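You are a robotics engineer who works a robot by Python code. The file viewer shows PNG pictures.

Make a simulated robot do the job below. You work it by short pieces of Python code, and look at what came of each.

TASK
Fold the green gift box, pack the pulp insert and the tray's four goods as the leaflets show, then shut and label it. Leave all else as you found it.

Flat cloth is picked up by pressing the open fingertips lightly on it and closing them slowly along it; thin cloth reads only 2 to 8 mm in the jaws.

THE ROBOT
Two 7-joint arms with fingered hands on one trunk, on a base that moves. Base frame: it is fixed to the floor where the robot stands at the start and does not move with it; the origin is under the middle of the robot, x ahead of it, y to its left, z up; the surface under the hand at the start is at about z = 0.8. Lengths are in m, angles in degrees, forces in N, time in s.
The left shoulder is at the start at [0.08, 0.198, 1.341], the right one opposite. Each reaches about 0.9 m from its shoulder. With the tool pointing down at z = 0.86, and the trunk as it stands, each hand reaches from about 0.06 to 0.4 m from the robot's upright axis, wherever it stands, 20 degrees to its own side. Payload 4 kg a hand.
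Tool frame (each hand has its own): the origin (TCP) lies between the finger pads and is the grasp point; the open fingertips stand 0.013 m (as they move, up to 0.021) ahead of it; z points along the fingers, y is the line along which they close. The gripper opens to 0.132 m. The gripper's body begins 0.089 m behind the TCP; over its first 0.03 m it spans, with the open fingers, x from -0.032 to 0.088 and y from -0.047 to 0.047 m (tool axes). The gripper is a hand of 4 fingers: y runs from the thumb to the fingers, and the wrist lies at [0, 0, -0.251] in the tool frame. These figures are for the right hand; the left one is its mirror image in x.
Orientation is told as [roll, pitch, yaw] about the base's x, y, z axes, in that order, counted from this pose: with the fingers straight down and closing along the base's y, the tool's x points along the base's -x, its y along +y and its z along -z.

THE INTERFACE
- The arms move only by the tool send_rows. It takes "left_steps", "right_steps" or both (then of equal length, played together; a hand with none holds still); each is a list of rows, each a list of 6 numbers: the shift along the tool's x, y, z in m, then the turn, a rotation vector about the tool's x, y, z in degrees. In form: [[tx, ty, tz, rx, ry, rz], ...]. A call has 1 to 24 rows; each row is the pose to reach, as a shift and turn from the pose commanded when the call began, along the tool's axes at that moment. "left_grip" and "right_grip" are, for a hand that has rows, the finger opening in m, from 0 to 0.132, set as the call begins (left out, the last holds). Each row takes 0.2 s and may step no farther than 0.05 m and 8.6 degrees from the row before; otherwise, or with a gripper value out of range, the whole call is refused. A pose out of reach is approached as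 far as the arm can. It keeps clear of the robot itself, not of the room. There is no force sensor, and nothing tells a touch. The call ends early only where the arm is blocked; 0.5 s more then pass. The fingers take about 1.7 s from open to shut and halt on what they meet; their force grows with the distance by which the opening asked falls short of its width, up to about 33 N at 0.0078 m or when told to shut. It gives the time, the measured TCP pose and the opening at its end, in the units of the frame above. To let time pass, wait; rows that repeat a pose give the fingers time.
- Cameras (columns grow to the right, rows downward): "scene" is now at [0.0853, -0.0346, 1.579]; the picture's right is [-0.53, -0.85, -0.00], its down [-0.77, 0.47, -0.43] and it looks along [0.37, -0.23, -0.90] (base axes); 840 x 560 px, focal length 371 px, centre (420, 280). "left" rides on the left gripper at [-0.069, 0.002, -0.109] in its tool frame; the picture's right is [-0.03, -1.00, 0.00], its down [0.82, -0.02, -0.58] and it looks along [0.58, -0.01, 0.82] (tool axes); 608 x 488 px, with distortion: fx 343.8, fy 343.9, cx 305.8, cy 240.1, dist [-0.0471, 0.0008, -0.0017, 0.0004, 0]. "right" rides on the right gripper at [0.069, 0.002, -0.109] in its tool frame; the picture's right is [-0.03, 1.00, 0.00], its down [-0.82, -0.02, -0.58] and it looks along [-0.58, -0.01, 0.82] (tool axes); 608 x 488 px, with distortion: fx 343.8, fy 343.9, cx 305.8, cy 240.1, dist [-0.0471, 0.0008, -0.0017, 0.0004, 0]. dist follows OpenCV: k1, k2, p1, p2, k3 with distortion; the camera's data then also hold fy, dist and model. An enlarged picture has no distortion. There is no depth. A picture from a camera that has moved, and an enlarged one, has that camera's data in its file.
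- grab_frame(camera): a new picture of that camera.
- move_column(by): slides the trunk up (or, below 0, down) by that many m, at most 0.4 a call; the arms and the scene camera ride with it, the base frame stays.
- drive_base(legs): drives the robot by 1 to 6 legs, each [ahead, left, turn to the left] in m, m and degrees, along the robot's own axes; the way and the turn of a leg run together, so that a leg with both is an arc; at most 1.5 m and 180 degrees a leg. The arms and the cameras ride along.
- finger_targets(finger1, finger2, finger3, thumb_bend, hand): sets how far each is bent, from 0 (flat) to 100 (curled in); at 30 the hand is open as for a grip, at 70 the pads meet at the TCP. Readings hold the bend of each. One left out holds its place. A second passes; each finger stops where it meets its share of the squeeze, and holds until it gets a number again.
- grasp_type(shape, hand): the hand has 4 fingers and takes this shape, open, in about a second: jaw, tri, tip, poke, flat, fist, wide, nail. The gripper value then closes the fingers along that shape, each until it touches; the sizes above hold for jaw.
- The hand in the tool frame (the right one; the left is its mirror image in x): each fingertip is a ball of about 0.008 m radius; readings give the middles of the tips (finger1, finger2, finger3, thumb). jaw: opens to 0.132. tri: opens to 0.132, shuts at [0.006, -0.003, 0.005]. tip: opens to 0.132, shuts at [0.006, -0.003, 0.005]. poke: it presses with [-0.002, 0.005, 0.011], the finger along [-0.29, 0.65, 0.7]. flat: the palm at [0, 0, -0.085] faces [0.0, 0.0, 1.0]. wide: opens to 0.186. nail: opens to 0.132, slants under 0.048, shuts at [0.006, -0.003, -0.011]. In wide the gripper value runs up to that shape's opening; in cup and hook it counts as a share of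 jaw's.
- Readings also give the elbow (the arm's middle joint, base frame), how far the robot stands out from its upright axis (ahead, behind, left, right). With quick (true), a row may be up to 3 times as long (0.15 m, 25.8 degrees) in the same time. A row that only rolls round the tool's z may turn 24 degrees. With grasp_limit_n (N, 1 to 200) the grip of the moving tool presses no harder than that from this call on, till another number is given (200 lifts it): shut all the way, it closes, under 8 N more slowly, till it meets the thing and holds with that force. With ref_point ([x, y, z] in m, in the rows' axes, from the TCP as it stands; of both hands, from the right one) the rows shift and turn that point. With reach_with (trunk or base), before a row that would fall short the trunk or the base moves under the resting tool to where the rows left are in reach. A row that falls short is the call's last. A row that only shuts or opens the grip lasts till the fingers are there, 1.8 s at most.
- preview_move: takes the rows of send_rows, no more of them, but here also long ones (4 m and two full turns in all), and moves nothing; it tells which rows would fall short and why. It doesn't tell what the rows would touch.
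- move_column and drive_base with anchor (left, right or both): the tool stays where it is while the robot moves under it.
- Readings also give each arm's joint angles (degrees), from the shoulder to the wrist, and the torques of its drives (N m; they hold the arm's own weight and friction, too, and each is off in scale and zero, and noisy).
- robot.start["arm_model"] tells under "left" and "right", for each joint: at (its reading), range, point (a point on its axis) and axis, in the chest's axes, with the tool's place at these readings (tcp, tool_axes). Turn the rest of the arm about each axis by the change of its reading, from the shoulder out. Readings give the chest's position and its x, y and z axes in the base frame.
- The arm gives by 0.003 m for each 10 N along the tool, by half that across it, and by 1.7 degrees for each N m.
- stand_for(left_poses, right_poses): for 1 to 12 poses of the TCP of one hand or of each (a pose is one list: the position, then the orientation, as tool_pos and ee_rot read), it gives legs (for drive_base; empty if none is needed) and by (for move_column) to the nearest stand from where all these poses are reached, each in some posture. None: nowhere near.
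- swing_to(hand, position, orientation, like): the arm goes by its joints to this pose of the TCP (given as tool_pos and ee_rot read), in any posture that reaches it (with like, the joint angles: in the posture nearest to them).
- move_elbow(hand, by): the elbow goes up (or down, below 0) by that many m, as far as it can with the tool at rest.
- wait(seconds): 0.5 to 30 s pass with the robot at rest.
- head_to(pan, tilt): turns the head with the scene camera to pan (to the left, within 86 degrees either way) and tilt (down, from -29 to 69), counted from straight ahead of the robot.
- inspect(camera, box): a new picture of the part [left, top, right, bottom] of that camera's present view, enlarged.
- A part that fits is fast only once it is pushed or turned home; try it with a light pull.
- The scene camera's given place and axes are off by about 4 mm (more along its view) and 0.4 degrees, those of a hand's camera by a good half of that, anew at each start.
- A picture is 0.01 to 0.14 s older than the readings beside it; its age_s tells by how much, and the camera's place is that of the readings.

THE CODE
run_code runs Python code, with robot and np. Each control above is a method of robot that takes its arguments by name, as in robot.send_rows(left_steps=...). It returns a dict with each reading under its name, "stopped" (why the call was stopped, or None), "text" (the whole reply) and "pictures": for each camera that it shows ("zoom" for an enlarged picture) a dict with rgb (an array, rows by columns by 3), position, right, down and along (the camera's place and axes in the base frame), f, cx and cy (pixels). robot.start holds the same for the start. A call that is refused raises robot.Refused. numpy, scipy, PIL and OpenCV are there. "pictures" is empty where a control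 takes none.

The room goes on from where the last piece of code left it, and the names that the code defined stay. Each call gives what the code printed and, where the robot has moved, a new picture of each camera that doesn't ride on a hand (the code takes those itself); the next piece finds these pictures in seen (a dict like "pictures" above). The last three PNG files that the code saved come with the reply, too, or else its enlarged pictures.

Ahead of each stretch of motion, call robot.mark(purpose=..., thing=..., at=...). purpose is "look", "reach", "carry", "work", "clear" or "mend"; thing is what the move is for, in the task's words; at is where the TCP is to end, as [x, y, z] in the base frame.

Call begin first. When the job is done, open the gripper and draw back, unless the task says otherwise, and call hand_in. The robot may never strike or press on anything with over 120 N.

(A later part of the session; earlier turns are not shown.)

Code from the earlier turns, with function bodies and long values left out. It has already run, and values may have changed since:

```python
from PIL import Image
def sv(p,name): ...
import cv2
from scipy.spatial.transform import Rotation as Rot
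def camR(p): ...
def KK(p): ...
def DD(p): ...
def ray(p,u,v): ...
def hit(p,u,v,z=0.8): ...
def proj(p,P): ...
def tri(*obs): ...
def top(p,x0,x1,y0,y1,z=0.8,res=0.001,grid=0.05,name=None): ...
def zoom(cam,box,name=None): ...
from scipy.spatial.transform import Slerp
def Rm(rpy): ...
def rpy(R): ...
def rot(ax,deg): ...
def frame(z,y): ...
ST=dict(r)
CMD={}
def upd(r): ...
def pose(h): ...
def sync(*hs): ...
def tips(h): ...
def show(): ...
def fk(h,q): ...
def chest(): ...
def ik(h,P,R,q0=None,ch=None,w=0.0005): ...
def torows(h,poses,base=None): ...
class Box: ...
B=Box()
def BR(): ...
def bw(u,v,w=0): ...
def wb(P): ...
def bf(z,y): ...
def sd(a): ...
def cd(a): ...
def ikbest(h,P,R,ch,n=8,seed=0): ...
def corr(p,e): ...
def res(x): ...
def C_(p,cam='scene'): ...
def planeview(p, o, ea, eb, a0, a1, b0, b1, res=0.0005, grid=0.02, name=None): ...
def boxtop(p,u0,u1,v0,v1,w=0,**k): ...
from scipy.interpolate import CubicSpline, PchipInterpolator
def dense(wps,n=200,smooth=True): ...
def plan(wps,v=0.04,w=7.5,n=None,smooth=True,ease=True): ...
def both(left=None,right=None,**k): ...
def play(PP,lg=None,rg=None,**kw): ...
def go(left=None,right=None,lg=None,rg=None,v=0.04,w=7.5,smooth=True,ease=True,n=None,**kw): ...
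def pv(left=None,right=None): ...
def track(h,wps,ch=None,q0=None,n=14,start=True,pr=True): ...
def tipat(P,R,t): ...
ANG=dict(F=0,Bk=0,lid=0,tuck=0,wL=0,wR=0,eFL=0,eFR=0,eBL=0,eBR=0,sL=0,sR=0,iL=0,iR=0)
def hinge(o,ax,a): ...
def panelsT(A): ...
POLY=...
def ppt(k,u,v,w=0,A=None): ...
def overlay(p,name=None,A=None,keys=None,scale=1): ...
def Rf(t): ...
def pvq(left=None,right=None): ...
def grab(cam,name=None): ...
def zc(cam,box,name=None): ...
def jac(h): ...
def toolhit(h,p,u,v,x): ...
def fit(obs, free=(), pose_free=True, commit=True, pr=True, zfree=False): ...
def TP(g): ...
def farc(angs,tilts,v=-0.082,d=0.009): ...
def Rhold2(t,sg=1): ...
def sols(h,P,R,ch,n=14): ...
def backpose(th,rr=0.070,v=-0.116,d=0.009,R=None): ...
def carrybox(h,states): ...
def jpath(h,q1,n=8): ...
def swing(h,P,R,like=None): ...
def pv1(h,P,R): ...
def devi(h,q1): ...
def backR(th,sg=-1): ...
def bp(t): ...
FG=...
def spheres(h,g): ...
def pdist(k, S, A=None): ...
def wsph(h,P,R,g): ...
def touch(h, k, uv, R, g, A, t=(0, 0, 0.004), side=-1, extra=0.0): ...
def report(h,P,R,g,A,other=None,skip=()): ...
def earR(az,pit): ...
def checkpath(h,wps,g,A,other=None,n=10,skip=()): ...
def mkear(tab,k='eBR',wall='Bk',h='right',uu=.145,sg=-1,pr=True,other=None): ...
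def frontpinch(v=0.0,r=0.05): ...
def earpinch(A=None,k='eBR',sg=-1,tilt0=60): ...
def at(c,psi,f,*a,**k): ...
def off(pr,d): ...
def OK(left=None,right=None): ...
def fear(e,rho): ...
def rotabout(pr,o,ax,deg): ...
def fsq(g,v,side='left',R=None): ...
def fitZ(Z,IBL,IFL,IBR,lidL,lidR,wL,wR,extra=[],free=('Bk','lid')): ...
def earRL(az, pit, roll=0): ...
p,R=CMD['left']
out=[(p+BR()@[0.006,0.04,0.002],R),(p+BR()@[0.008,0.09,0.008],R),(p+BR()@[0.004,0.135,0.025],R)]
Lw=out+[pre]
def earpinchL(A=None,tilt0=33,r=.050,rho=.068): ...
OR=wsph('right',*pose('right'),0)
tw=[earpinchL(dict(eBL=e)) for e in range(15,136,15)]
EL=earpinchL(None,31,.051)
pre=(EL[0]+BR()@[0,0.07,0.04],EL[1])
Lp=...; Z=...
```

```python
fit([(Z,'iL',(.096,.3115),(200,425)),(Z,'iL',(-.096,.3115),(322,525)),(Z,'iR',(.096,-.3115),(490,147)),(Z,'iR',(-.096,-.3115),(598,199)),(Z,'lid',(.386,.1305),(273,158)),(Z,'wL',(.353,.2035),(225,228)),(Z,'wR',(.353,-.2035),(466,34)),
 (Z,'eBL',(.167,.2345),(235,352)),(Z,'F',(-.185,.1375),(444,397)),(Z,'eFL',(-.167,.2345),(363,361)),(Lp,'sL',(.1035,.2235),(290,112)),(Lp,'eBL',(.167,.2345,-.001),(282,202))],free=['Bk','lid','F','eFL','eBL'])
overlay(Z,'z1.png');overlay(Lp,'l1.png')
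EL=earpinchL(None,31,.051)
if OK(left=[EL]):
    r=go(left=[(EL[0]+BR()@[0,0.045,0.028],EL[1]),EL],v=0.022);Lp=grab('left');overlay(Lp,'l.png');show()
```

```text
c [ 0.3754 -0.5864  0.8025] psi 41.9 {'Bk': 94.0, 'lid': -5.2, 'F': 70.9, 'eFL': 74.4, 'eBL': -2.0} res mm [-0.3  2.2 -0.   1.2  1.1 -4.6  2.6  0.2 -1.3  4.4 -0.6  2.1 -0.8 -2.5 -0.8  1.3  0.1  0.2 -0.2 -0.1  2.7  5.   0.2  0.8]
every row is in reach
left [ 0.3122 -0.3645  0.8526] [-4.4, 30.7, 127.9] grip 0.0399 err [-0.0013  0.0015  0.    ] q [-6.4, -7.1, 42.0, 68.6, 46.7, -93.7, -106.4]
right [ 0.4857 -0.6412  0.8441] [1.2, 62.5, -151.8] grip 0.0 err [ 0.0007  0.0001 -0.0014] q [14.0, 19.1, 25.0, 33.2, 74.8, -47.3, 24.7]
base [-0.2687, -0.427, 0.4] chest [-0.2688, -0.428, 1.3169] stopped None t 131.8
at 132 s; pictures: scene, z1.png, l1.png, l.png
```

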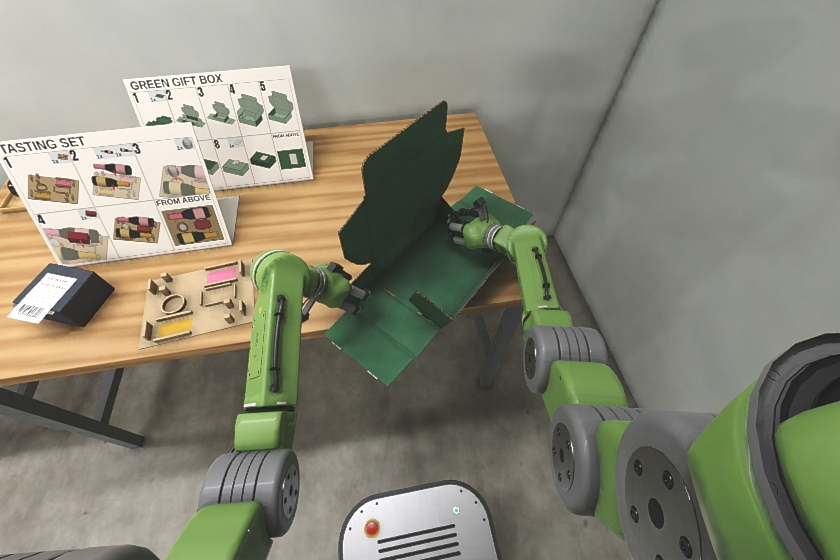

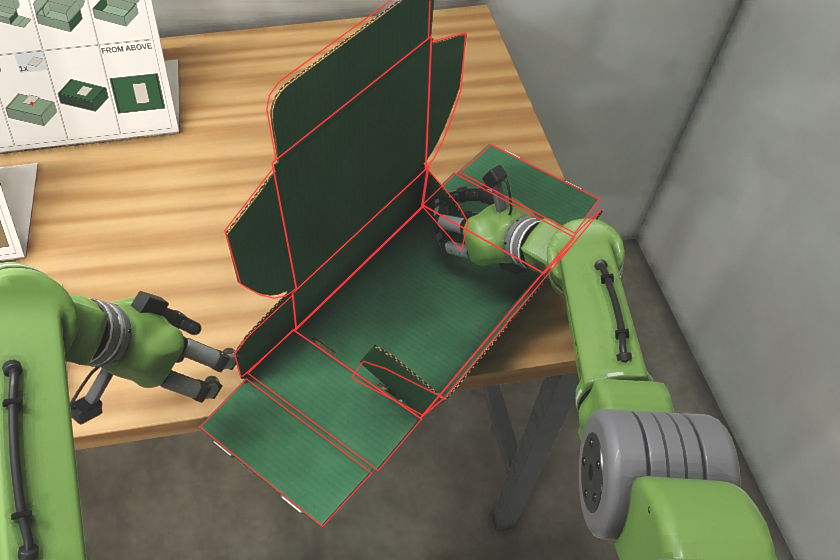

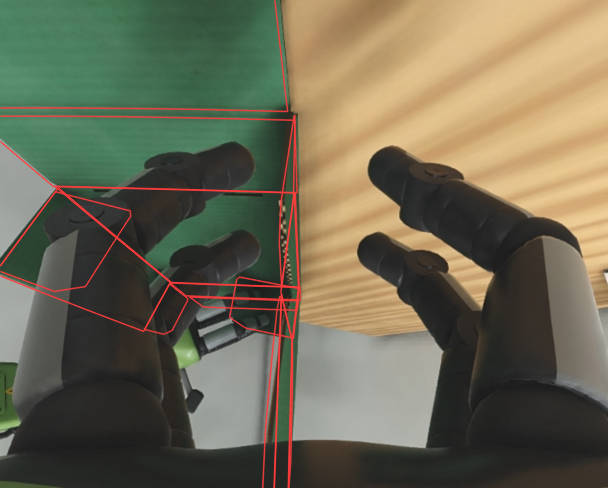

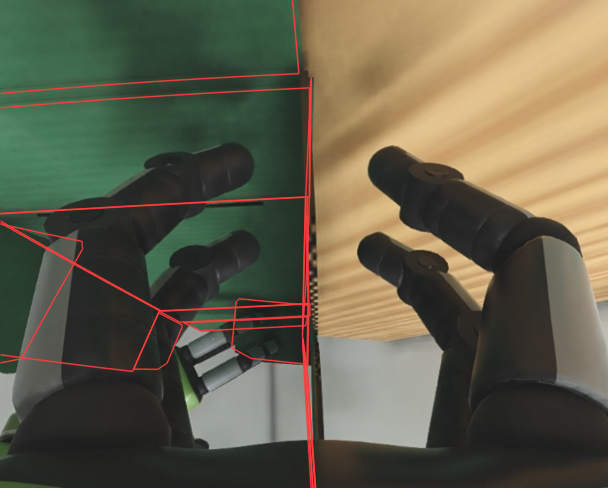

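```python
import inspect as _i
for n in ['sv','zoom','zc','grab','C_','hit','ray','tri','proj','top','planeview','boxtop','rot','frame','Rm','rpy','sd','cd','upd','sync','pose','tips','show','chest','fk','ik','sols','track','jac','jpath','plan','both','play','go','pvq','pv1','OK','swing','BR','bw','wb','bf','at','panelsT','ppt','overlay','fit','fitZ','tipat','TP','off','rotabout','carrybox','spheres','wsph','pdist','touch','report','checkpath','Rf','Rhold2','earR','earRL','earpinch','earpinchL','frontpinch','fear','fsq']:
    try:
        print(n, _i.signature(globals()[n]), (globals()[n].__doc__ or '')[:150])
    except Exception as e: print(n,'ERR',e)
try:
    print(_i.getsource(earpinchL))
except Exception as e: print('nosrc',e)
print(ANG); print(POLY); show()
zc('scene',[220,110,660,404],'a.png'); grab('left','b.png'); grab('right','c.png')
```

```text
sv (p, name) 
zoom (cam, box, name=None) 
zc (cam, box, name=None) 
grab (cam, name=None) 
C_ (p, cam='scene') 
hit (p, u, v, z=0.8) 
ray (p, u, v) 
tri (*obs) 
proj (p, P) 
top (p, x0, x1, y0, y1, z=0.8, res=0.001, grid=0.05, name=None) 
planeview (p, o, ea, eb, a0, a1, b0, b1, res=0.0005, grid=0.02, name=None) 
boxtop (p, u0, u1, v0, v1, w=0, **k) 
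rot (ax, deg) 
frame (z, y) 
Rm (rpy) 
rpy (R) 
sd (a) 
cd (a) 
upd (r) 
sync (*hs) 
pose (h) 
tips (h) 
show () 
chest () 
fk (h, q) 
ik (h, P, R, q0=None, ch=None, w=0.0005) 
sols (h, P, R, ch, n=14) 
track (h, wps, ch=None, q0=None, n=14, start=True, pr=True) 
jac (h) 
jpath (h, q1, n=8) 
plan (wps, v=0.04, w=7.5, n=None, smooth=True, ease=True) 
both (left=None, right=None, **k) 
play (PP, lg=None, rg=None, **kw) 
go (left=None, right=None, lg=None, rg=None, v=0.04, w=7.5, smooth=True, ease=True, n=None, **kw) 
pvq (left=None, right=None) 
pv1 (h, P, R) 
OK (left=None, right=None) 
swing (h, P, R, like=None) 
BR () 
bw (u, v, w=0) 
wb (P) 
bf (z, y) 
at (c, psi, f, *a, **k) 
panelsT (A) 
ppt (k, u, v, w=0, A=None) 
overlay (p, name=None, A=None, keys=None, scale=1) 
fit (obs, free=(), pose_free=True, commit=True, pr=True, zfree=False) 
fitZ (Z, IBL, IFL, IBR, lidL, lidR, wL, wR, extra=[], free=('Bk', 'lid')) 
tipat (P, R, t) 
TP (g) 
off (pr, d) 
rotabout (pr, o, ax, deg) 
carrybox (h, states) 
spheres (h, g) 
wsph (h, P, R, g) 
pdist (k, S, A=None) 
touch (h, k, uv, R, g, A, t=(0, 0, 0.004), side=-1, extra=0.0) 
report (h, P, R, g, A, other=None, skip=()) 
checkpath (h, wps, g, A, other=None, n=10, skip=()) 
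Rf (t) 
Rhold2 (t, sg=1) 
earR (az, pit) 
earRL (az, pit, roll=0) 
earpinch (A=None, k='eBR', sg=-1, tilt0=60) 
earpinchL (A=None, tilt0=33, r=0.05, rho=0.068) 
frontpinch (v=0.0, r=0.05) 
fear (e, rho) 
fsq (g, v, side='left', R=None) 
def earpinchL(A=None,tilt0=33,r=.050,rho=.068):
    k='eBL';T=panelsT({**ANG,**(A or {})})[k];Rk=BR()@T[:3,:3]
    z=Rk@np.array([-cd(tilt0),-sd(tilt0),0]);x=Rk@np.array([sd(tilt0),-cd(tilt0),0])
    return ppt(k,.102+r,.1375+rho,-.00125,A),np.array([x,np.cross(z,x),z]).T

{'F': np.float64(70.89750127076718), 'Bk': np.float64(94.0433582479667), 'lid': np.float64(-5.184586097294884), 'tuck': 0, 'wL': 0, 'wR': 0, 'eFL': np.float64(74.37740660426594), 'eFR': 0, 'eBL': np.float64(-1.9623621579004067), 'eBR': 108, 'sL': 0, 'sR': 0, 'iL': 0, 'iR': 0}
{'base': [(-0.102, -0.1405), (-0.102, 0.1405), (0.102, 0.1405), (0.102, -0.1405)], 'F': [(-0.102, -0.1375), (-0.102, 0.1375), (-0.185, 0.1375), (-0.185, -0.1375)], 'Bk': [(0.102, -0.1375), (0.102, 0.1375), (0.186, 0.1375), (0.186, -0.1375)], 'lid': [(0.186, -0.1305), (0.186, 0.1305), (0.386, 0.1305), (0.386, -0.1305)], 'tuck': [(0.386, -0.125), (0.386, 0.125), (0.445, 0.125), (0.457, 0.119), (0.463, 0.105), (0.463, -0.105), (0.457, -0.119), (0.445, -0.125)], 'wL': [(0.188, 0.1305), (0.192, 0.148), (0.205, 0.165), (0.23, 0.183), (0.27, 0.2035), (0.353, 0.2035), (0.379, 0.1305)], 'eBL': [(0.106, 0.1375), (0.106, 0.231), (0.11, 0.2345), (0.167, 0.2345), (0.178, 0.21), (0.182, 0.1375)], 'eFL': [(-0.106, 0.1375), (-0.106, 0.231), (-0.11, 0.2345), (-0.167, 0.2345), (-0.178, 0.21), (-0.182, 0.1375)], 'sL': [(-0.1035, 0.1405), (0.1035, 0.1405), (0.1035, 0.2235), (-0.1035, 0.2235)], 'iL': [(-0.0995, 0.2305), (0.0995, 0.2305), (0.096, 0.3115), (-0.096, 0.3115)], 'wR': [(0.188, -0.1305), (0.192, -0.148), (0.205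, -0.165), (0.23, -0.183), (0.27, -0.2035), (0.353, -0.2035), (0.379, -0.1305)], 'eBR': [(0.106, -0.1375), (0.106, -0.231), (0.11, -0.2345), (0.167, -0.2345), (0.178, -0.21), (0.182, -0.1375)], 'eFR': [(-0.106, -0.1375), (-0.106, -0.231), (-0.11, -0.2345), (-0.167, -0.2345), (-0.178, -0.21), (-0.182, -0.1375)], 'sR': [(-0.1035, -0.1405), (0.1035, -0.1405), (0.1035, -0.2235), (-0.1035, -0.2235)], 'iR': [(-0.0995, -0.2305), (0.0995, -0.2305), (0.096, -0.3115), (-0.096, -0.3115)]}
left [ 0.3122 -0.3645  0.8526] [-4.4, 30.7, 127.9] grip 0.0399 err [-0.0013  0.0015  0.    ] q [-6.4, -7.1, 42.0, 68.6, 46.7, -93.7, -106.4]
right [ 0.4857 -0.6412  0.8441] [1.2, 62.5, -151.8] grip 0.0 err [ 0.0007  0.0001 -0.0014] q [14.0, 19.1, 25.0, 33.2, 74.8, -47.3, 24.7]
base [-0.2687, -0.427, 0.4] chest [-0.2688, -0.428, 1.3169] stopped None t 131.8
at 132 s; pictures: a.png, b.png, c.png
```

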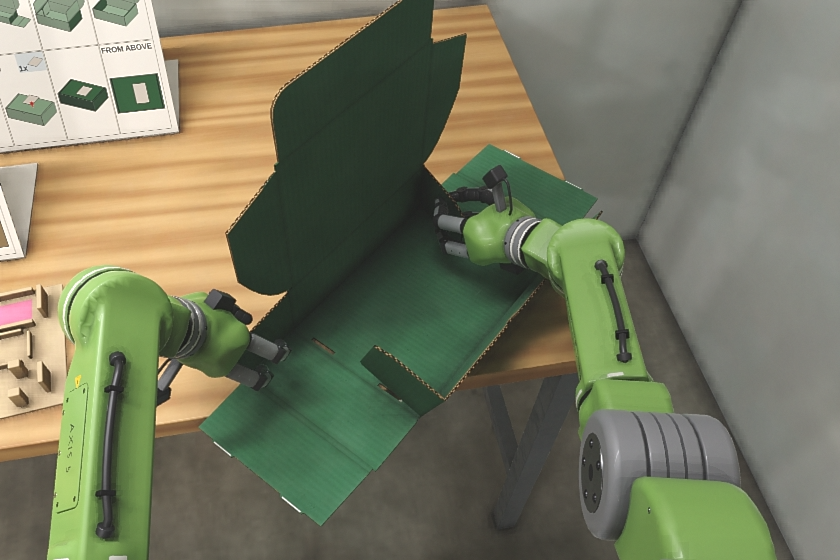

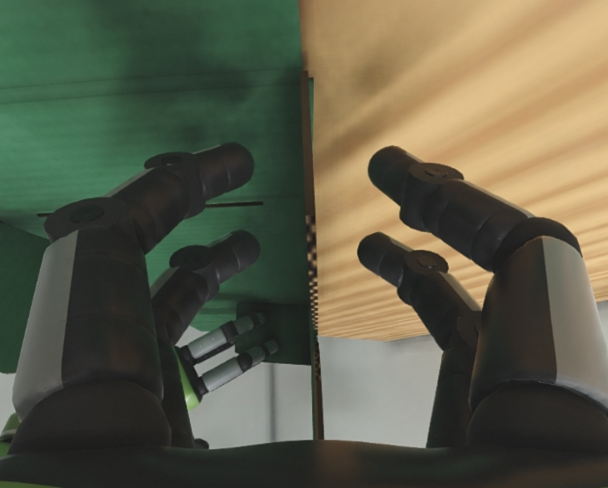

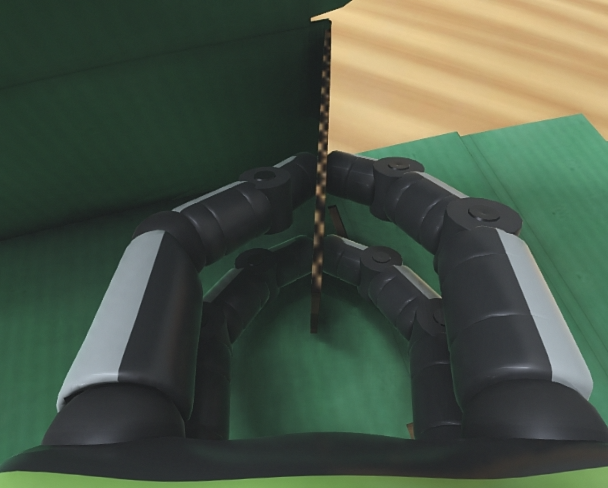

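```python
ANG.update(eFL=87,Bk=90,lid=0,eBL=0)
c0,psi0=B.c.copy(),B.psi
H=bw(.102,-.1375)[:2]
def cfor(psi): return H-(rot('z',psi)@np.array([.102,-.1375,0]))[:2]
SR=wsph('right',*CMD['right'],0)
print(np.round(earpinchL(None,31,.051)[0]-CMD['left'][0],4))
q=np.array(ST['left_joint angles'],float)
for e,ps in [(0,41.9),(20,41),(40,39),(60,37),(80,34),(100,31),(115,29),(130,28),(140,26)]:
    pr=at(cfor(ps),ps,earpinchL,dict(eBL=e),31,.051)
    q,er=ik('left',*pr,q)
    pts=chest()[0]+fk('left',q)[2]@chest()[1].T
    print(e,ps,pr[0].round(3),'%.4f'%er,q.round(0),'wr',pts[5].round(2),at(cfor(ps),ps,report,'left',*pr,0,dict(eBL=e),SR,('eBL',)))
qr=np.array(ST['right_joint angles'],float);print((chest()[0]+fk('right',qr)[2]@chest()[1].T).round(2))
```

```text
[ 0.0009  0.0009 -0.0001]
0 41.9 [ 0.314 -0.365  0.852] 0.0000 [  -6.   -5.   42.   65.   49.  -95. -104.] wr [ 0.23 -0.27  1.07] {'wL': (0.01, (0.277, 0.228), 72), 'hand': 0.249}
20 41 [ 0.303 -0.38   0.852] 0.0000 [-13. -11.  44.  72.  34. -88. -80.] wr [ 0.19 -0.32  1.07] {'hand': 0.24}
40 39 [ 0.303 -0.394  0.852] 0.0000 [-21. -11.  44.  71.  20. -87. -55.] wr [ 0.18 -0.37  1.07] {'hand': 0.219}
60 37 [ 0.31  -0.409  0.852] 0.0000 [-28.  -5.  42.  65.  10. -91. -28.] wr [ 0.18 -0.42  1.07] {'eFL': (0.011, (-0.149, 0.253), 29), 'hand': 0.194}
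80 34 [ 0.327 -0.42   0.852] 0.0000 [-32.   6.  39.  54.   4. -97.  -5.] wr [ 0.21 -0.47  1.07] {'eFL': (0.012, (-0.179, 0.244), 31), 'hand': 0.172}
100 31 [ 0.35  -0.429  0.852] 0.0000 [ -33.   23.   30.   40.    1. -101.   16.] wr [ 0.25 -0.51  1.07] {'eFL': (0.004, (-0.164, 0.249), 41), 'hand': 0.139}
115 29 [ 0.37  -0.435  0.852] 0.0000 [ -33.   44.   15.   25.   -1. -100.   31.] wr [ 0.29 -0.54  1.07] {'eFL': (0.01, (-0.15, 0.249), 40), 'hand': 0.113}
130 28 [ 0.388 -0.441  0.852] 0.0199 [-32.  68. -12.  19.  -2. -94.  44.] wr [ 0.32 -0.55  1.08] {'hand': 0.075}
140 26 [ 0.406 -0.439  0.852] 0.0411 [-31.  69. -12.  19.  -1. -95.  50.] wr [ 0.33 -0.53  1.08] {'Bk': (0.011, (0.19, 0.066), 5), 'lid': (0.008, (0.203, 0.055), 7), 'hand': 0.057}
[[-0.19 -0.62  1.42]
 [-0.19 -0.62  1.32]
 [-0.14 -0.64  1.16]
 [ 0.   -0.67  1.06]
 [ 0.09 -0.69  1.01]
 [ 0.28 -0.74  0.96]
 [ 0.34 -0.71  0.93]]
at 132 s; pictures: none, as the robot has not moved
```

```python
def ease(n):
    wt=np.ones(n); wt[0]=wt[-1]=0.5
    return np.cumsum(wt)/wt.sum()
def rel(h): p,R=CMD[h]; return wb(p),BR().T@R
def unrel(pr): return bw(*pr[0]),BR()@pr[1]
relR=rel('right')
c1=np.array([0.375,-0.486]);ps1=42.0
def st(t):
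    s=min(1,t/0.85); s=s*s*(3-2*s)
    return c0[:2]+(c1-c0[:2])*s,psi0+(ps1-psi0)*s,138*t
q=np.array(ST['left_joint angles'],float);qr=np.array(ST['right_joint angles'],float)
for t in np.linspace(0,1,9):
    c,ps,e=st(t)
    pr=at(c,ps,earpinchL,dict(eBL=e),31,.051);pR=at(c,ps,unrel,relR)
    q,er=ik('left',*pr,q);qr,er2=ik('right',*pR,qr)
    print(round(e),pr[0].round(3),'%.4f %.4f'%(er,er2),q.round(0),qr.round(0),at(c,ps,report,'left',*pr,0,dict(eBL=e),wsph('right',*pR,0),('eBL',)))
ts=ease(21)
PL=[at(*st(t)[:2],earpinchL,dict(eBL=st(t)[2]),31,.051) for t in ts];PR=[at(*st(t)[:2],unrel,relR) for t in ts]
print(OK(left=PL,right=PR))
```

```text
0 [ 0.314 -0.365  0.852] 0.0000 0.0000 [  -6.   -5.   42.   65.   49.  -95. -104.] [ 14.  20.  24.  33.  75. -47.  24.] {'wL': (0.01, (0.277, 0.228), 72), 'hand': 0.249}
17 [ 0.301 -0.375  0.852] 0.0000 0.0000 [-12. -12.  44.  72.  36. -89. -83.] [ 14.  20.  25.  33.  75. -47.  24.] {'hand': 0.24}
34 [ 0.293 -0.379  0.852] 0.0000 0.0000 [-19. -14.  45.  74.  23. -87. -60.] [ 12.  18.  25.  34.  73. -45.  26.] {'hand': 0.22}
52 [ 0.291 -0.379  0.852] 0.0000 0.0000 [-24. -13.  45.  72.  13. -91. -35.] [  9.  17.  26.  35.  71. -43.  28.] {'hand': 0.195}
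69 [ 0.295 -0.377  0.852] 0.0000 0.0000 [-28.  -7.  44.  65.   7. -98. -12.] [  7.  16.  27.  35.  69. -41.  30.] {'eFL': (-0.0, (-0.164, 0.247), 30), 'hand': 0.17}
86 [ 0.305 -0.375  0.852] 0.0000 0.0000 [ -30.    2.   42.   56.    5. -106.   10.] [  5.  15.  27.  36.  67. -39.  32.] {'eFL': (0.008, (-0.206, 0.189), 74), 'hand': 0.134}
104 [ 0.32  -0.375  0.852] 0.0000 0.0000 [ -30.   16.   36.   43.    5. -112.   30.] [  3.  15.  28.  36.  65. -37.  33.] {'eFL': (0.0, (-0.164, 0.247), 41), 'hand': 0.089}
121 [ 0.338 -0.38   0.852] 0.0000 0.0000 [ -30.   36.   23.   27.    7. -113.   50.] [  2.  15.  28.  36.  65. -37.  33.] {'hand': 0.06}
138 [ 0.359 -0.384  0.852] 0.0148 0.0000 [ -28.   68.  -12.   19.    7. -106.   65.] [  2.  15.  28.  36.  65. -37.  33.] {'lid': (0.011, (0.203, 0.056), 7), 'hand': 0.021}
left hand would fall short: row 24 (row 24: the arm is stretched; short by 0.007 m and 5.0 degrees; the last pose is in reach with the trunk moved by -0.05 m; with reach_with the robot looks for a place from which the rows are in reach)
False
at 132 s; pictures: scene
```

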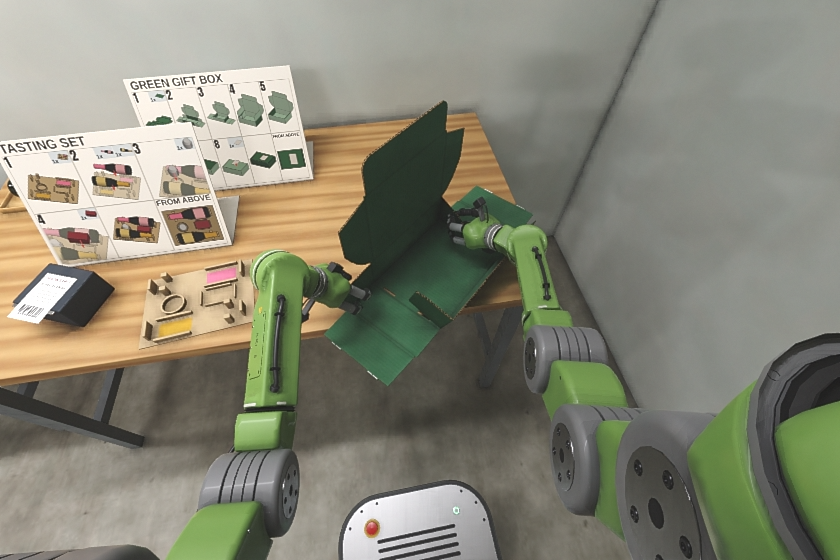

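```python
def st(t):
    s=min(1,t/0.85); s=s*s*(3-2*s)
    return c0[:2]+(c1-c0[:2])*s,psi0+(ps1-psi0)*s,129*t
ts=ease(19)
PL=[at(*st(t)[:2],earpinchL,dict(eBL=st(t)[2]),31,.051) for t in ts];PR=[at(*st(t)[:2],unrel,relR) for t in ts]
if OK(left=PL,right=PR):
    robot.mark(purpose='work',thing='back-left ear of the box',at=[float(x) for x in PL[-1][0]])
    play(dict(left=[earpinchL(None,31,.051)]),lg=0)
    show()
    r=play(dict(left=PL,right=PR))
    B.c[:2]=c1;B.psi=ps1;ANG['eBL']=129
    show()
    Z=zc('scene',[180,90,620,384]);overlay(Z,'a.png');grab('left','b.png');grab('right','c.png')
```

```text
every row is in reach
left [ 0.3125 -0.364   0.8521] [0.1, 31.0, 132.1] grip 0.0255 err [-0.0019  0.0011 -0.0004] q [-5.3, -6.0, 42.3, 66.5, 49.7, -95.3, -103.7]
right [ 0.4857 -0.6412  0.844 ] [1.0, 62.6, -152.0] grip 0.0 err [ 0.0007  0.0001 -0.0015] q [14.1, 19.1, 25.0, 33.2, 74.8, -47.3, 24.7]
base [-0.2687, -0.427, 0.4] chest [-0.2687, -0.4279, 1.3169] stopped None t 132.5
left [ 0.3472 -0.3813  0.8535] [-0.1, 31.1, -99.1] grip 0.0 err [-0.0007  0.0014  0.001 ] q [-28.6, 48.6, 15.1, 15.7, 6.6, -110.4, 57.8]
right [ 0.4858 -0.5399  0.845 ] [0.8, 62.6, -152.2] grip 0.0 err [ 0.001   0.0008 -0.0005] q [2.1, 13.0, 31.4, 34.6, 64.0, -36.4, 34.4]
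base [-0.2686, -0.427, 0.4] chest [-0.2672, -0.4289, 1.3139] stopped None t 137.6
at 138 s; pictures: scene, a.png, b.png, c.png
```

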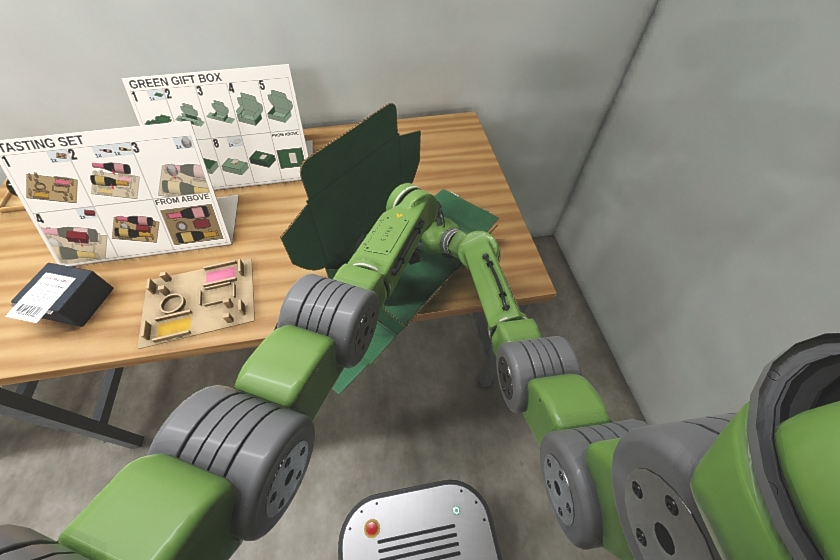

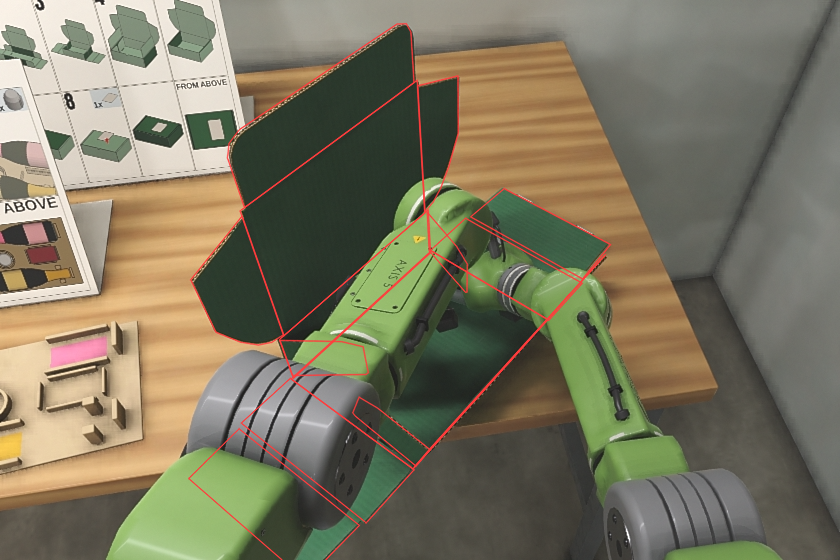

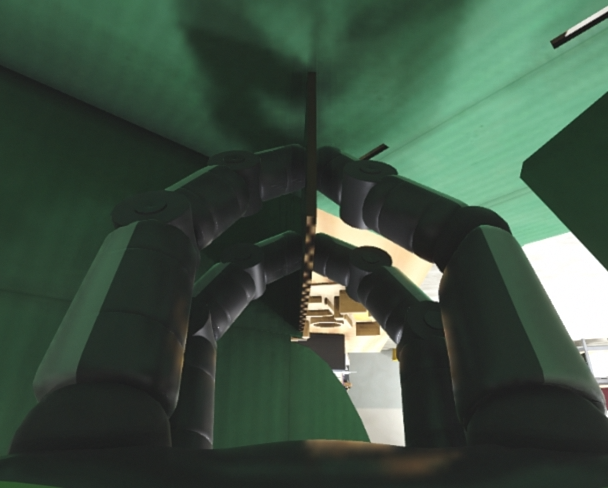

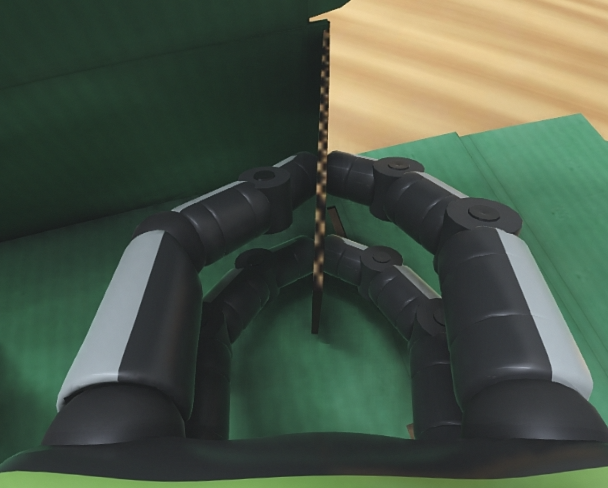

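```python
from scipy.optimize import minimize
def sheet(th,ph):
    p0=np.array([.1405,-.00125]);d=lambda a:np.array([cd(a),sd(a)])
    p1=p0+.083*d(th);p2=p1+.007*d(th+ph/2);p3=p2+.081*d(th+ph)
    return np.array([p0,p1,p2,p3])
def hand2(tip,tilt,g):
    # tip: centre of the upper/inner finger tip in (v,w); tilt from vertical (tool points to -v)
    z=np.array([-sd(tilt),-cd(tilt)]);y=np.array([-cd(tilt),sd(tilt)])
    gs=sorted(FG);J=np.array([[np.interp(g,gs,[FG[k][j][c] for k in gs]) for c in(0,1)] for j in range(4)]);rad=[.0085,.0105,.012,.012]
    T=np.array(tip)-J[0,0]*y-J[0,1]*z;o=[]
    for sy in(1,-1):
        for j in range(3):
            for t in np.linspace(0,1,7,endpoint=False):
                q=J[j]+(J[j+1]-J[j])*t;o.append(np.r_[T+sy*q[0]*y+q[1]*z,rad[j]+(rad[j+1]-rad[j])*t])
    for yy in np.linspace(-.035,.035,8): o.append(np.r_[T+yy*y-.1*z,.015])
    return np.array(o),T
def gaps(x,S):
    P=sheet(*x);o=[]
    for a,b in zip(P[:-1],P[1:]):
        t=np.clip((S[:,:2]-a)@(b-a)/((b-a)@(b-a)),0,1);o.append(np.linalg.norm(S[:,:2]-a-t[:,None]*(b-a),axis=1)-S[:,2]-.00125)
    return np.array(o)
def sim2(K,k2=.5,n=25,x0=(0,0),rest=(0,0)):
    K=np.array(K,float);t=np.arange(len(K));f=PchipInterpolator(t,K);x=np.array(x0,float);out=[]
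    for s in np.linspace(0,t[-1],(len(K)-1)*n+1):
        k=f(s);S,T=hand2(k[:2],k[2],k[3])
        E=lambda x:.5*((x[0]-rest[0])**2+k2*(x[1]-rest[1])**2)*1e-3+3e5*(np.minimum(gaps(x,S).min(0),0)**2).sum()*10
        r=minimize(E,x,method='L-BFGS-B',bounds=[(max(0,x[0]-4),x[0]+4),(max(0,x[1]-6),min(185,x[1]+6))],options=dict(eps=1e-4));x=r.x
        out.append((s,x.copy(),S,T,k))
    return out
def draw2(outs,name,every=25):
    fr=[o for o in outs[::every]];W=300;sc=700;cols=4;rows=int(np.ceil(len(fr)/cols));im=np.full((rows*230,cols*W,3),255,np.uint8)
    for i,(s,x,S,T,k) in enumerate(fr):
        ox,oy=(i%cols)*W,(i//cols)*230;px=lambda p:(int(ox+W-20-(p[0]-0.02)*sc),int(oy+160-p[1]*sc))
        cv2.line(im,px((.02,-.0025)),px((.24,-.0025)),(160,110,60),1);cv2.line(im,px((.136,0)),px((.136,.097)),(0,200,200),1)
        for q in S: cv2.circle(im,px(q),int(q[2]*sc),(120,120,120),1)
        P=sheet(*x)
        for a,b in zip(P[:-1],P[1:]): cv2.line(im,px(a),px(b),(0,130,0),2)
        cv2.putText(im,'%.1f th%.0f ph%.0f'%(s,*x),(ox+5,oy+15),0,.45,(0,0,0),1)
    Image.fromarray(im).save(name)
KS=[[.335,-.016,65,.075],[.297,-.014,65,.075],[.275,.03,70,.075],[.24,.07,75,.075],[.20,.105,78,.075],[.158,.13,75,.075],[.115,.13,60,.075],[.082,.108,38,.075],[.072,.07,12,.07],[.088,.045,0,.047],[.11,.042,0,.025],[.126,.042,0,.008]]
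for k2 in(.3,1.,.5):
    o=sim2(KS,k2);print(k2,[tuple(a[1].round(0)) for a in o[::25]])
draw2(o,'a.png')
```

```text
0.3 [(np.float64(0.0), np.float64(0.0)), (np.float64(2.0), np.float64(4.0)), (np.float64(11.0), np.float64(19.0)), (np.float64(30.0), np.float64(34.0)), (np.float64(30.0), np.float64(84.0)), (np.float64(56.0), np.float64(70.0)), (np.float64(80.0), np.float64(62.0)), (np.float64(87.0), np.float64(83.0)), (np.float64(85.0), np.float64(115.0)), (np.float64(94.0), np.float64(140.0)), (np.float64(96.0), np.float64(166.0)), (np.float64(94.0), np.float64(185.0))]
1.0 [(np.float64(0.0), np.float64(0.0)), (np.float64(3.0), np.float64(3.0)), (np.float64(16.0), np.float64(9.0)), (np.float64(37.0), np.float64(11.0)), (np.float64(60.0), np.float64(18.0)), (np.float64(76.0), np.float64(29.0)), (np.float64(91.0), np.float64(38.0)), (np.float64(109.0), np.float64(42.0)), (np.float64(138.0), np.float64(15.0)), (np.float64(147.0), np.float64(0.0)), (np.float64(136.0), np.float64(0.0)), (np.float64(123.0), np.float64(0.0))]
0.5 [(np.float64(0.0), np.float64(0.0)), (np.float64(2.0), np.float64(3.0)), (np.float64(14.0), np.float64(13.0)), (np.float64(34.0), np.float64(21.0)), (np.float64(54.0), np.float64(37.0)), (np.float64(56.0), np.float64(70.0)), (np.float64(80.0), np.float64(62.0)), (np.float64(87.0), np.float64(83.0)), (np.float64(85.0), np.float64(115.0)), (np.float64(94.0), np.float64(140.0)), (np.float64(96.0), np.float64(166.0)), (np.float64(94.0), np.float64(185.0))]
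at 138 s; pictures: a.png
```

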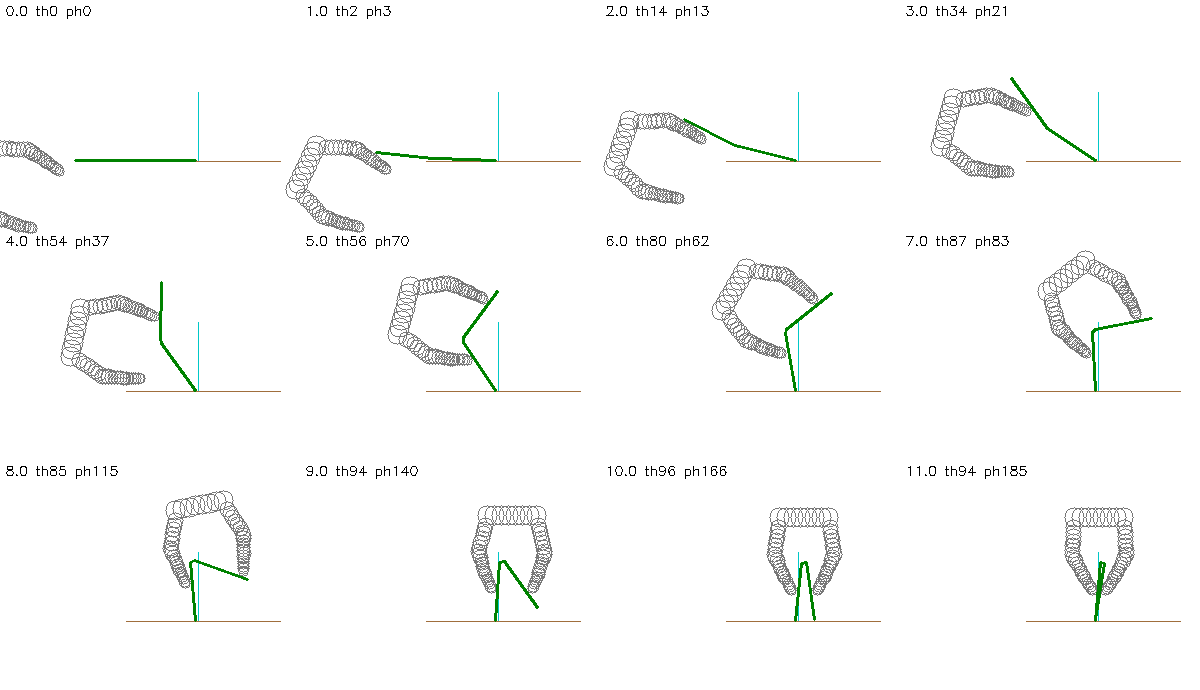

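```python
def two(th,ph,tilt,g):
    P=sheet(th,ph);n1=np.array([sd(th),-cd(th)]);n2=np.array([sd(th+ph),-cd(th+ph)])
    S,T=hand2([0,0],tilt,g);a,b=S[0],S[21]
    A=np.array([n2,n1]);rhs=np.array([n2@(P[2]-a[:2])+a[2]+.00125,n1@(P[0]-b[:2])+b[2]+.00125])
    t=np.linalg.solve(A,rhs);s=(t+a[:2]-P[2])@(P[3]-P[2])/.081;r=(t+b[:2]-P[0])@(P[1]-P[0])/.083
    return t,s,r
for th,ph,ti,g in [(60,55,88,.06),(65,60,80,.06),(70,65,73,.06),(78,70,62,.06),(85,80,50,.06),(89,95,38,.06),(90,110,28,.06),(90,125,18,.06),(90,135,12,.06),(90,140,8,.06),(90,150,4,.04),(90,150,8,.04)]:
    t,s,r=two(th,ph,ti,g);print(th,ph,ti,g,t.round(4),'s %.3f r %.3f'%(s,r))
```

```text
60 55 88 0.06 [0.1749 0.1166] s 0.038 r 0.057
65 60 80 0.06 [0.1606 0.1184] s 0.039 r 0.057
70 65 73 0.06 [0.1472 0.1176] s 0.038 r 0.055
78 70 62 0.06 [0.1271 0.1153] s 0.039 r 0.055
85 80 50 0.06 [0.1077 0.1069] s 0.040 r 0.053
89 95 38 0.06 [0.0933 0.0933] s 0.043 r 0.050
90 110 28 0.06 [0.0855 0.0782] s 0.049 r 0.045
90 125 18 0.06 [0.0805 0.0592] s 0.059 r 0.038
90 135 12 0.06 [0.0785 0.0427] s 0.069 r 0.029
90 140 8 0.06 [0.0776 0.0322] s 0.076 r 0.023
90 150 4 0.04 [0.0988 0.0425] s 0.053 r 0.040
90 150 8 0.04 [0.0992 0.0432] s 0.052 r 0.037
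at 138 s; pictures: none, as the robot has not moved
```

```python
def sidepose(k,u=.015,s=1,h='left'):
    # k=(tip v,tip w,tilt,g); s=+1 left wall, -1 right wall; camera toward -u
    S,T=hand2(k[:2],k[2],k[3]);z=np.array([0,-s*sd(k[2]),-cd(k[2])]);x=np.array([1.,0,0])*(1 if h=='left' else -1)
    return bw(u,s*T[0],T[1]),BR()@np.array([x,np.cross(z,x),z]).T
K1=[[.297,-.016,78,.06],[.287,.022,78,.06],[.258,.066,79,.06],[.226,.098,80,.06],[.19,.113,80,.06],[.1606,.1184,80,.06]]
K2=[[.1472,.1176,73,.06],[.1271,.1153,62,.06],[.1077,.1069,50,.06],[.0933,.0933,38,.06],[.0855,.0782,28,.06],[.082,.063,17,.06]]
for k2 in(.3,1.,.5):
    o=sim2([[.335,-.018,78,.06]]+K1+K2,k2,n=12);print(k2,[tuple(a[1].round(0).tolist()) for a in o[::12]])
back=[earpinchL(dict(eBL=e),31,.051) for e in (115,100,85,70,64)]
pe=back[-1];pa=sidepose([.34,-.018,78,.06])
Rmid=Slerp([0,1],Rot.from_matrix([pe[1],pa[1]]))([.35,.85]).as_matrix()
tr=[off(pe,.05),(bw(-.005,.24,.125),Rmid[0]),(bw(.012,.345,.04),Rmid[1]),pa,sidepose(K1[0])]
qa,_=track('left',back,pr=False)
s_=CMD['left'];CMD['left']=pe
qb,_=track('left',tr+[sidepose(k) for k in K1[1:]+K2],q0=qa,n=24)
checkpath('left',[pe]+tr,.05,dict(eBL=64),n=14)
CMD['left']=s_
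oB=bw(.102,0,-.001);axB=BR()[:,1]
R90=CMD['right'];tiltR=lambda a:rotabout(R90,oB,axB,90-a)
track('right',[tiltR(80),tiltR(68)],n=3)
print(OK(left=back+tr+[sidepose(k) for k in K1[1:]]),OK(right=[tiltR(80),tiltR(68)]))
```

```text
0.3 [(0.0, 0.0), (1.0, 2.0), (9.0, 15.0), (1.0, 2.0), (20.0, 9.0), (41.0, 0.0), (49.0, 0.0), (54.0, 3.0), (62.0, 7.0), (69.0, 14.0), (85.0, 0.0), (87.0, 14.0), (85.0, 33.0)]
1.0 [(0.0, 0.0), (1.0, 2.0), (12.0, 7.0), (6.0, 0.0), (20.0, 3.0), (41.0, 0.0), (49.0, 0.0), (54.0, 3.0), (62.0, 7.0), (69.0, 14.0), (85.0, 0.0), (87.0, 14.0), (85.0, 33.0)]
0.5 [(0.0, 0.0), (1.0, 2.0), (10.0, 12.0), (2.0, 2.0), (20.0, 6.0), (41.0, 0.0), (49.0, 0.0), (54.0, 3.0), (62.0, 7.0), (69.0, 14.0), (85.0, 0.0), (87.0, 14.0), (85.0, 33.0)]
0.0000 [-22. -14.  48.  70.  10. -94. -25.] elb [-0.12 -0.26  1.03] wr [ 0.17 -0.37  1.07]
0.0000 [ -24.  -19.   54.   75.   13. -103.  -21.] elb [-0.13 -0.26  1.04] wr [ 0.15 -0.38  1.11]
0.0000 [ -21.  -27.   57.   83.   19. -102.  -22.] elb [-0.15 -0.24  1.04] wr [ 0.12 -0.35  1.12]
0.0000 [-15. -34.  58.  91.  27. -99. -25.] elb [-0.18 -0.23  1.04] wr [ 0.1  -0.31  1.13]
0.0000 [ -8. -40.  57.  97.  36. -94. -30.] elb [-0.21 -0.23  1.04] wr [ 0.08 -0.27  1.13]
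0.0000 [  0. -43.  55. 101.  46. -91. -37.] elb [-0.24 -0.23  1.03] wr [ 0.06 -0.23  1.12]
0.0000 [ 10. -45.  52. 102.  57. -89. -46.] elb [-0.26 -0.24  1.03] wr [ 0.04 -0.19  1.09]
0.0000 [ 21. -46.  49. 100.  70. -91. -55.] elb [-0.26 -0.26  1.03] wr [ 0.02 -0.15  1.06]
0.0000 [ 31. -44.  46.  94.  83. -96. -62.] elb [-0.25 -0.27  1.03] wr [ 0.01 -0.11  1.02]
0.0000 [  39.  -40.   43.   87.   93. -101.  -67.] elb [-0.24 -0.27  1.02] wr [-0.   -0.08  0.98]
0.0000 [  44.  -35.   40.   77.  102. -106.  -70.] elb [-0.22 -0.26  1.01] wr [-0.01 -0.05  0.94]
0.0000 [  46.  -29.   36.   67.  105. -106.  -77.] elb [-0.21 -0.25  1.  ] wr [-0.01 -0.04  0.89]
0.0000 [  47.  -20.   28.   56.  108. -107.  -84.] elb [-0.19 -0.23  0.99] wr [-0.01 -0.04  0.83]
0.0000 [  47.  -14.   24.   49.  111. -107.  -87.] elb [-0.18 -0.21  0.99] wr [-0.01 -0.03  0.8 ]
0.0000 [ 38. -15.  24.  51. 111. -97. -89.] elb [-0.18 -0.22  0.99] wr [ 0.02 -0.07  0.81]
0.0000 [ 35. -22.  29.  62. 110. -96. -81.] elb [-0.2  -0.23  1.  ] wr [ 0.02 -0.07  0.85]
0.0000 [ 30. -25.  33.  67. 109. -91. -77.] elb [-0.2  -0.24  1.  ] wr [ 0.04 -0.09  0.88]
0.0000 [ 24. -27.  35.  70. 108. -85. -74.] elb [-0.21 -0.24  1.  ] wr [ 0.06 -0.11  0.91]
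0.0000 [ 17. -26.  37.  71. 104. -76. -73.] elb [-0.2  -0.23  1.  ] wr [ 0.09 -0.14  0.92]
0.0000 [ 11. -25.  39.  71.  96. -69. -68.] elb [-0.18 -0.23  1.01] wr [ 0.11 -0.17  0.95]
0.0000 [  6. -26.  47.  72.  78. -70. -52.] elb [-0.17 -0.23  1.02] wr [ 0.13 -0.19  0.99]
0.0000 [  1. -24.  53.  70.  64. -75. -36.] elb [-0.15 -0.23  1.03] wr [ 0.16 -0.22  1.04]
0.0000 [ -4. -19.  56.  65.  54. -85. -21.] elb [-0.12 -0.23  1.04] wr [ 0.19 -0.26  1.07]
0.0000 [ -9. -12.  57.  57.  47. -95. -10.] elb [-0.08 -0.25  1.06] wr [ 0.22 -0.29  1.09]
0.0000 [ -13.   -1.   56.   46.   43. -105.   -1.] elb [-0.04 -0.26  1.08] wr [ 0.26 -0.33  1.1 ]
0 [0.041 0.168 0.05 ] {'eFL': (-0.002, (-0.152, 0.246), 29)}
1 [0.019 0.178 0.091] {'eFL': (0.004, (-0.168, 0.247), 25)}
2 [0.006 0.194 0.108] {}
3 [-0.001  0.215  0.119] {}
4 [-0.004  0.236  0.125] {}
5 [-0.006  0.256  0.122] {}
6 [-0.003  0.281  0.111] {}
7 [0.002 0.306 0.094] {}
8 [0.007 0.328 0.072] {}
9 [0.011 0.342 0.049] {}
10 [0.013 0.348 0.019] {}
11 [ 0.014  0.351 -0.026] {}
12 [ 0.015  0.353 -0.053] {}
13 [ 0.015  0.31  -0.051] {'iL': (-0.002, (0.033, 0.319), 3)}
0.0000 [  2.  14.  31.  35.  65. -37.  34.] elb [-0.01 -0.63  1.06] wr [ 0.29 -0.64  0.96]
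0.0000 [  1.  14.  39.  29.  50. -41.  48.] elb [ 0.01 -0.63  1.08] wr [ 0.3  -0.63  0.99]
0.0000 [ -1.  17.  42.  24.  39. -46.  60.] elb [ 0.02 -0.62  1.1 ] wr [ 0.32 -0.61  1.02]
0.0000 [ -4.  24.  41.  18.  31. -52.  69.] elb [ 0.05 -0.61  1.12] wr [ 0.34 -0.59  1.05]
every row is in reach
every row is in reach
True True
at 138 s; pictures: scene
```

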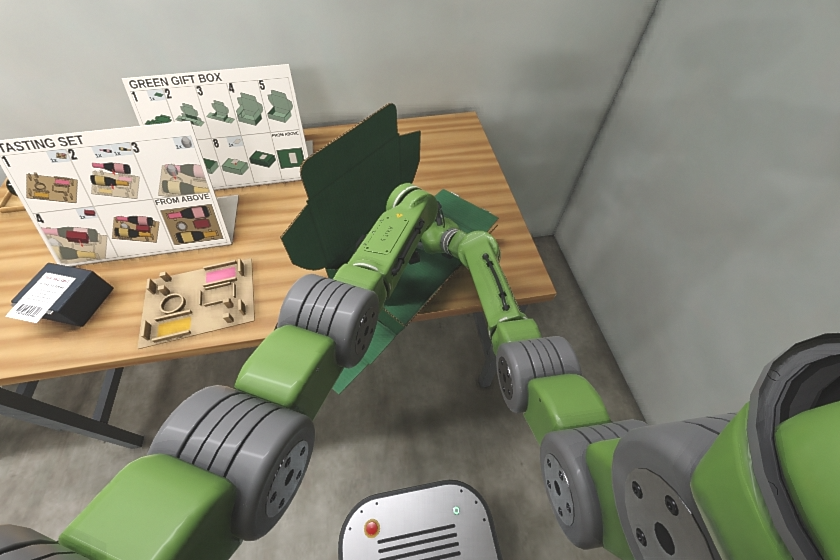

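```python
def sim2(K,k2=.5,n=30,x0=(0,0),rest=(0,0)):
    K=np.array(K,float);t=np.arange(len(K));f=PchipInterpolator(t,K);x=np.array(x0,float);out=[]
    for s in np.linspace(0,t[-1],(len(K)-1)*n+1):
        k=f(s);S,T=hand2(k[:2],k[2],k[3])
        E=lambda x:.5*((x[0]-rest[0])**2+k2*(x[1]-rest[1])**2)*1e-3+3e6*(np.minimum(gaps(x,S).min(0),0)**2).sum()
        for _ in range(3):
            x=minimize(E,x,method='L-BFGS-B',bounds=[(max(0,x[0]-.7),x[0]+1.5),(max(0,x[1]-1),min(185,x[1]+2))],options=dict(eps=1e-4)).x
        out.append((s,x.copy(),S,T,k))
    return out
for k2 in(.3,1.,.5):
    o=sim2([[.335,-.018,78,.06]]+K1+K2,k2,n=20);print(k2,[tuple(a[1].round(0).tolist()) for a in o[::20]])
draw2(o,'a.png',20)
Rmid=Slerp([0,1],Rot.from_matrix([pe[1],pa[1]]))([.12,.6,.95]).as_matrix()
tr=[(off(pe,.05)[0]+[0,0,.005],Rmid[0]),(bw(.015,.22,.10),Rmid[1]),(bw(.016,.295,.075),Rmid[2]),(bw(.015,.353,.015),pa[1]),pa,sidepose(K1[0])]
s_=CMD['left'];CMD['left']=pe
qb,_=track('left',tr,q0=qa,n=14)
checkpath('left',[pe]+tr,.06,dict(eBL=64),n=20)
CMD['left']=s_
```

```text
0.3 [(0.0, 0.0), (1.0, 2.0), (8.0, 15.0), (23.0, 31.0), (33.0, 54.0), (41.0, 74.0), (65.0, 60.0), (70.0, 65.0), (78.0, 70.0), (85.0, 80.0), (89.0, 95.0), (90.0, 110.0), (87.0, 123.0)]
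1.0 [(0.0, 0.0), (2.0, 1.0), (12.0, 7.0), (30.0, 12.0), (48.0, 17.0), (65.0, 20.0), (78.0, 23.0), (85.0, 24.0), (94.0, 26.0), (106.0, 25.0), (118.0, 20.0), (129.0, 11.0), (139.0, 3.0)]
0.5 [(0.0, 0.0), (1.0, 2.0), (10.0, 11.0), (26.0, 21.0), (42.0, 33.0), (56.0, 45.0), (65.0, 60.0), (70.0, 65.0), (78.0, 70.0), (85.0, 80.0), (89.0, 95.0), (90.0, 110.0), (87.0, 123.0)]
0.0000 [-22. -14.  48.  70.  10. -94. -25.] elb [-0.12 -0.26  1.03] wr [ 0.17 -0.37  1.07]
0.0000 [-21. -20.  53.  76.  16. -98. -24.] elb [-0.13 -0.25  1.03] wr [ 0.15 -0.36  1.1 ]
0.0000 [-19. -24.  55.  81.  21. -98. -24.] elb [-0.14 -0.24  1.03] wr [ 0.14 -0.34  1.11]
0.0000 [-12. -30.  54.  87.  30. -91. -29.] elb [-0.17 -0.23  1.03] wr [ 0.12 -0.29  1.11]
0.0000 [ -4. -33.  52.  90.  42. -84. -37.] elb [-0.19 -0.23  1.03] wr [ 0.11 -0.25  1.09]
0.0000 [  5. -35.  49.  91.  56. -81. -46.] elb [-0.21 -0.23  1.02] wr [ 0.09 -0.2   1.07]
0.0000 [ 13. -36.  47.  91.  70. -81. -53.] elb [-0.22 -0.24  1.02] wr [ 0.08 -0.17  1.04]
0.0000 [ 20. -36.  45.  88.  82. -84. -59.] elb [-0.23 -0.24  1.02] wr [ 0.06 -0.14  1.02]
0.0000 [ 28. -35.  42.  84.  94. -90. -63.] elb [-0.23 -0.25  1.01] wr [ 0.04 -0.11  0.98]
0.0000 [ 35. -32.  39.  79. 105. -97. -66.] elb [-0.22 -0.25  1.01] wr [ 0.03 -0.08  0.95]
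0.0000 [  42.  -31.   37.   74.  110. -106.  -67.] elb [-0.21 -0.25  1.01] wr [ 0.01 -0.05  0.92]
0.0000 [  48.  -27.   34.   67.  113. -112.  -71.] elb [-0.2  -0.24  1.  ] wr [-0.01 -0.03  0.88]
0.0000 [  48.  -20.   28.   58.  112. -111.  -79.] elb [-0.19 -0.23  0.99] wr [-0.01 -0.03  0.84]
0.0000 [  48.  -13.   22.   50.  111. -108.  -87.] elb [-0.18 -0.21  0.99] wr [-0.01 -0.03  0.8 ]
0.0000 [ 39. -14.  22.  51. 111. -98. -90.] elb [-0.18 -0.22  0.99] wr [ 0.01 -0.06  0.8 ]
0 [0.041 0.168 0.05 ] {'eFL': (-0.002, (-0.153, 0.245), 29)}
1 [0.03  0.171 0.075] {'eFL': (0.001, (-0.168, 0.248), 27)}
2 [0.022 0.176 0.094] {'eFL': (0.008, (-0.176, 0.251), 25)}
3 [0.016 0.181 0.098] {'eFL': (0.01, (-0.17, 0.252), 23)}
4 [0.013 0.188 0.099] {}
5 [0.013 0.197 0.1  ] {}
6 [0.014 0.206 0.1  ] {}
7 [0.015 0.217 0.1  ] {}
8 [0.015 0.229 0.099] {}
9 [0.015 0.242 0.096] {}
10 [0.015 0.258 0.091] {}
11 [0.016 0.274 0.085] {}
12 [0.016 0.291 0.077] {}
13 [0.016 0.31  0.066] {}
14 [0.015 0.335 0.047] {}
15 [0.015 0.351 0.024] {}
16 [ 0.015  0.353 -0.007] {}
17 [ 0.015  0.353 -0.044] {}
18 [ 0.015  0.347 -0.053] {}
19 [ 0.015  0.31  -0.051] {'iL': (-0.004, (-0.003, 0.318), 25)}
at 138 s; pictures: a.png
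```

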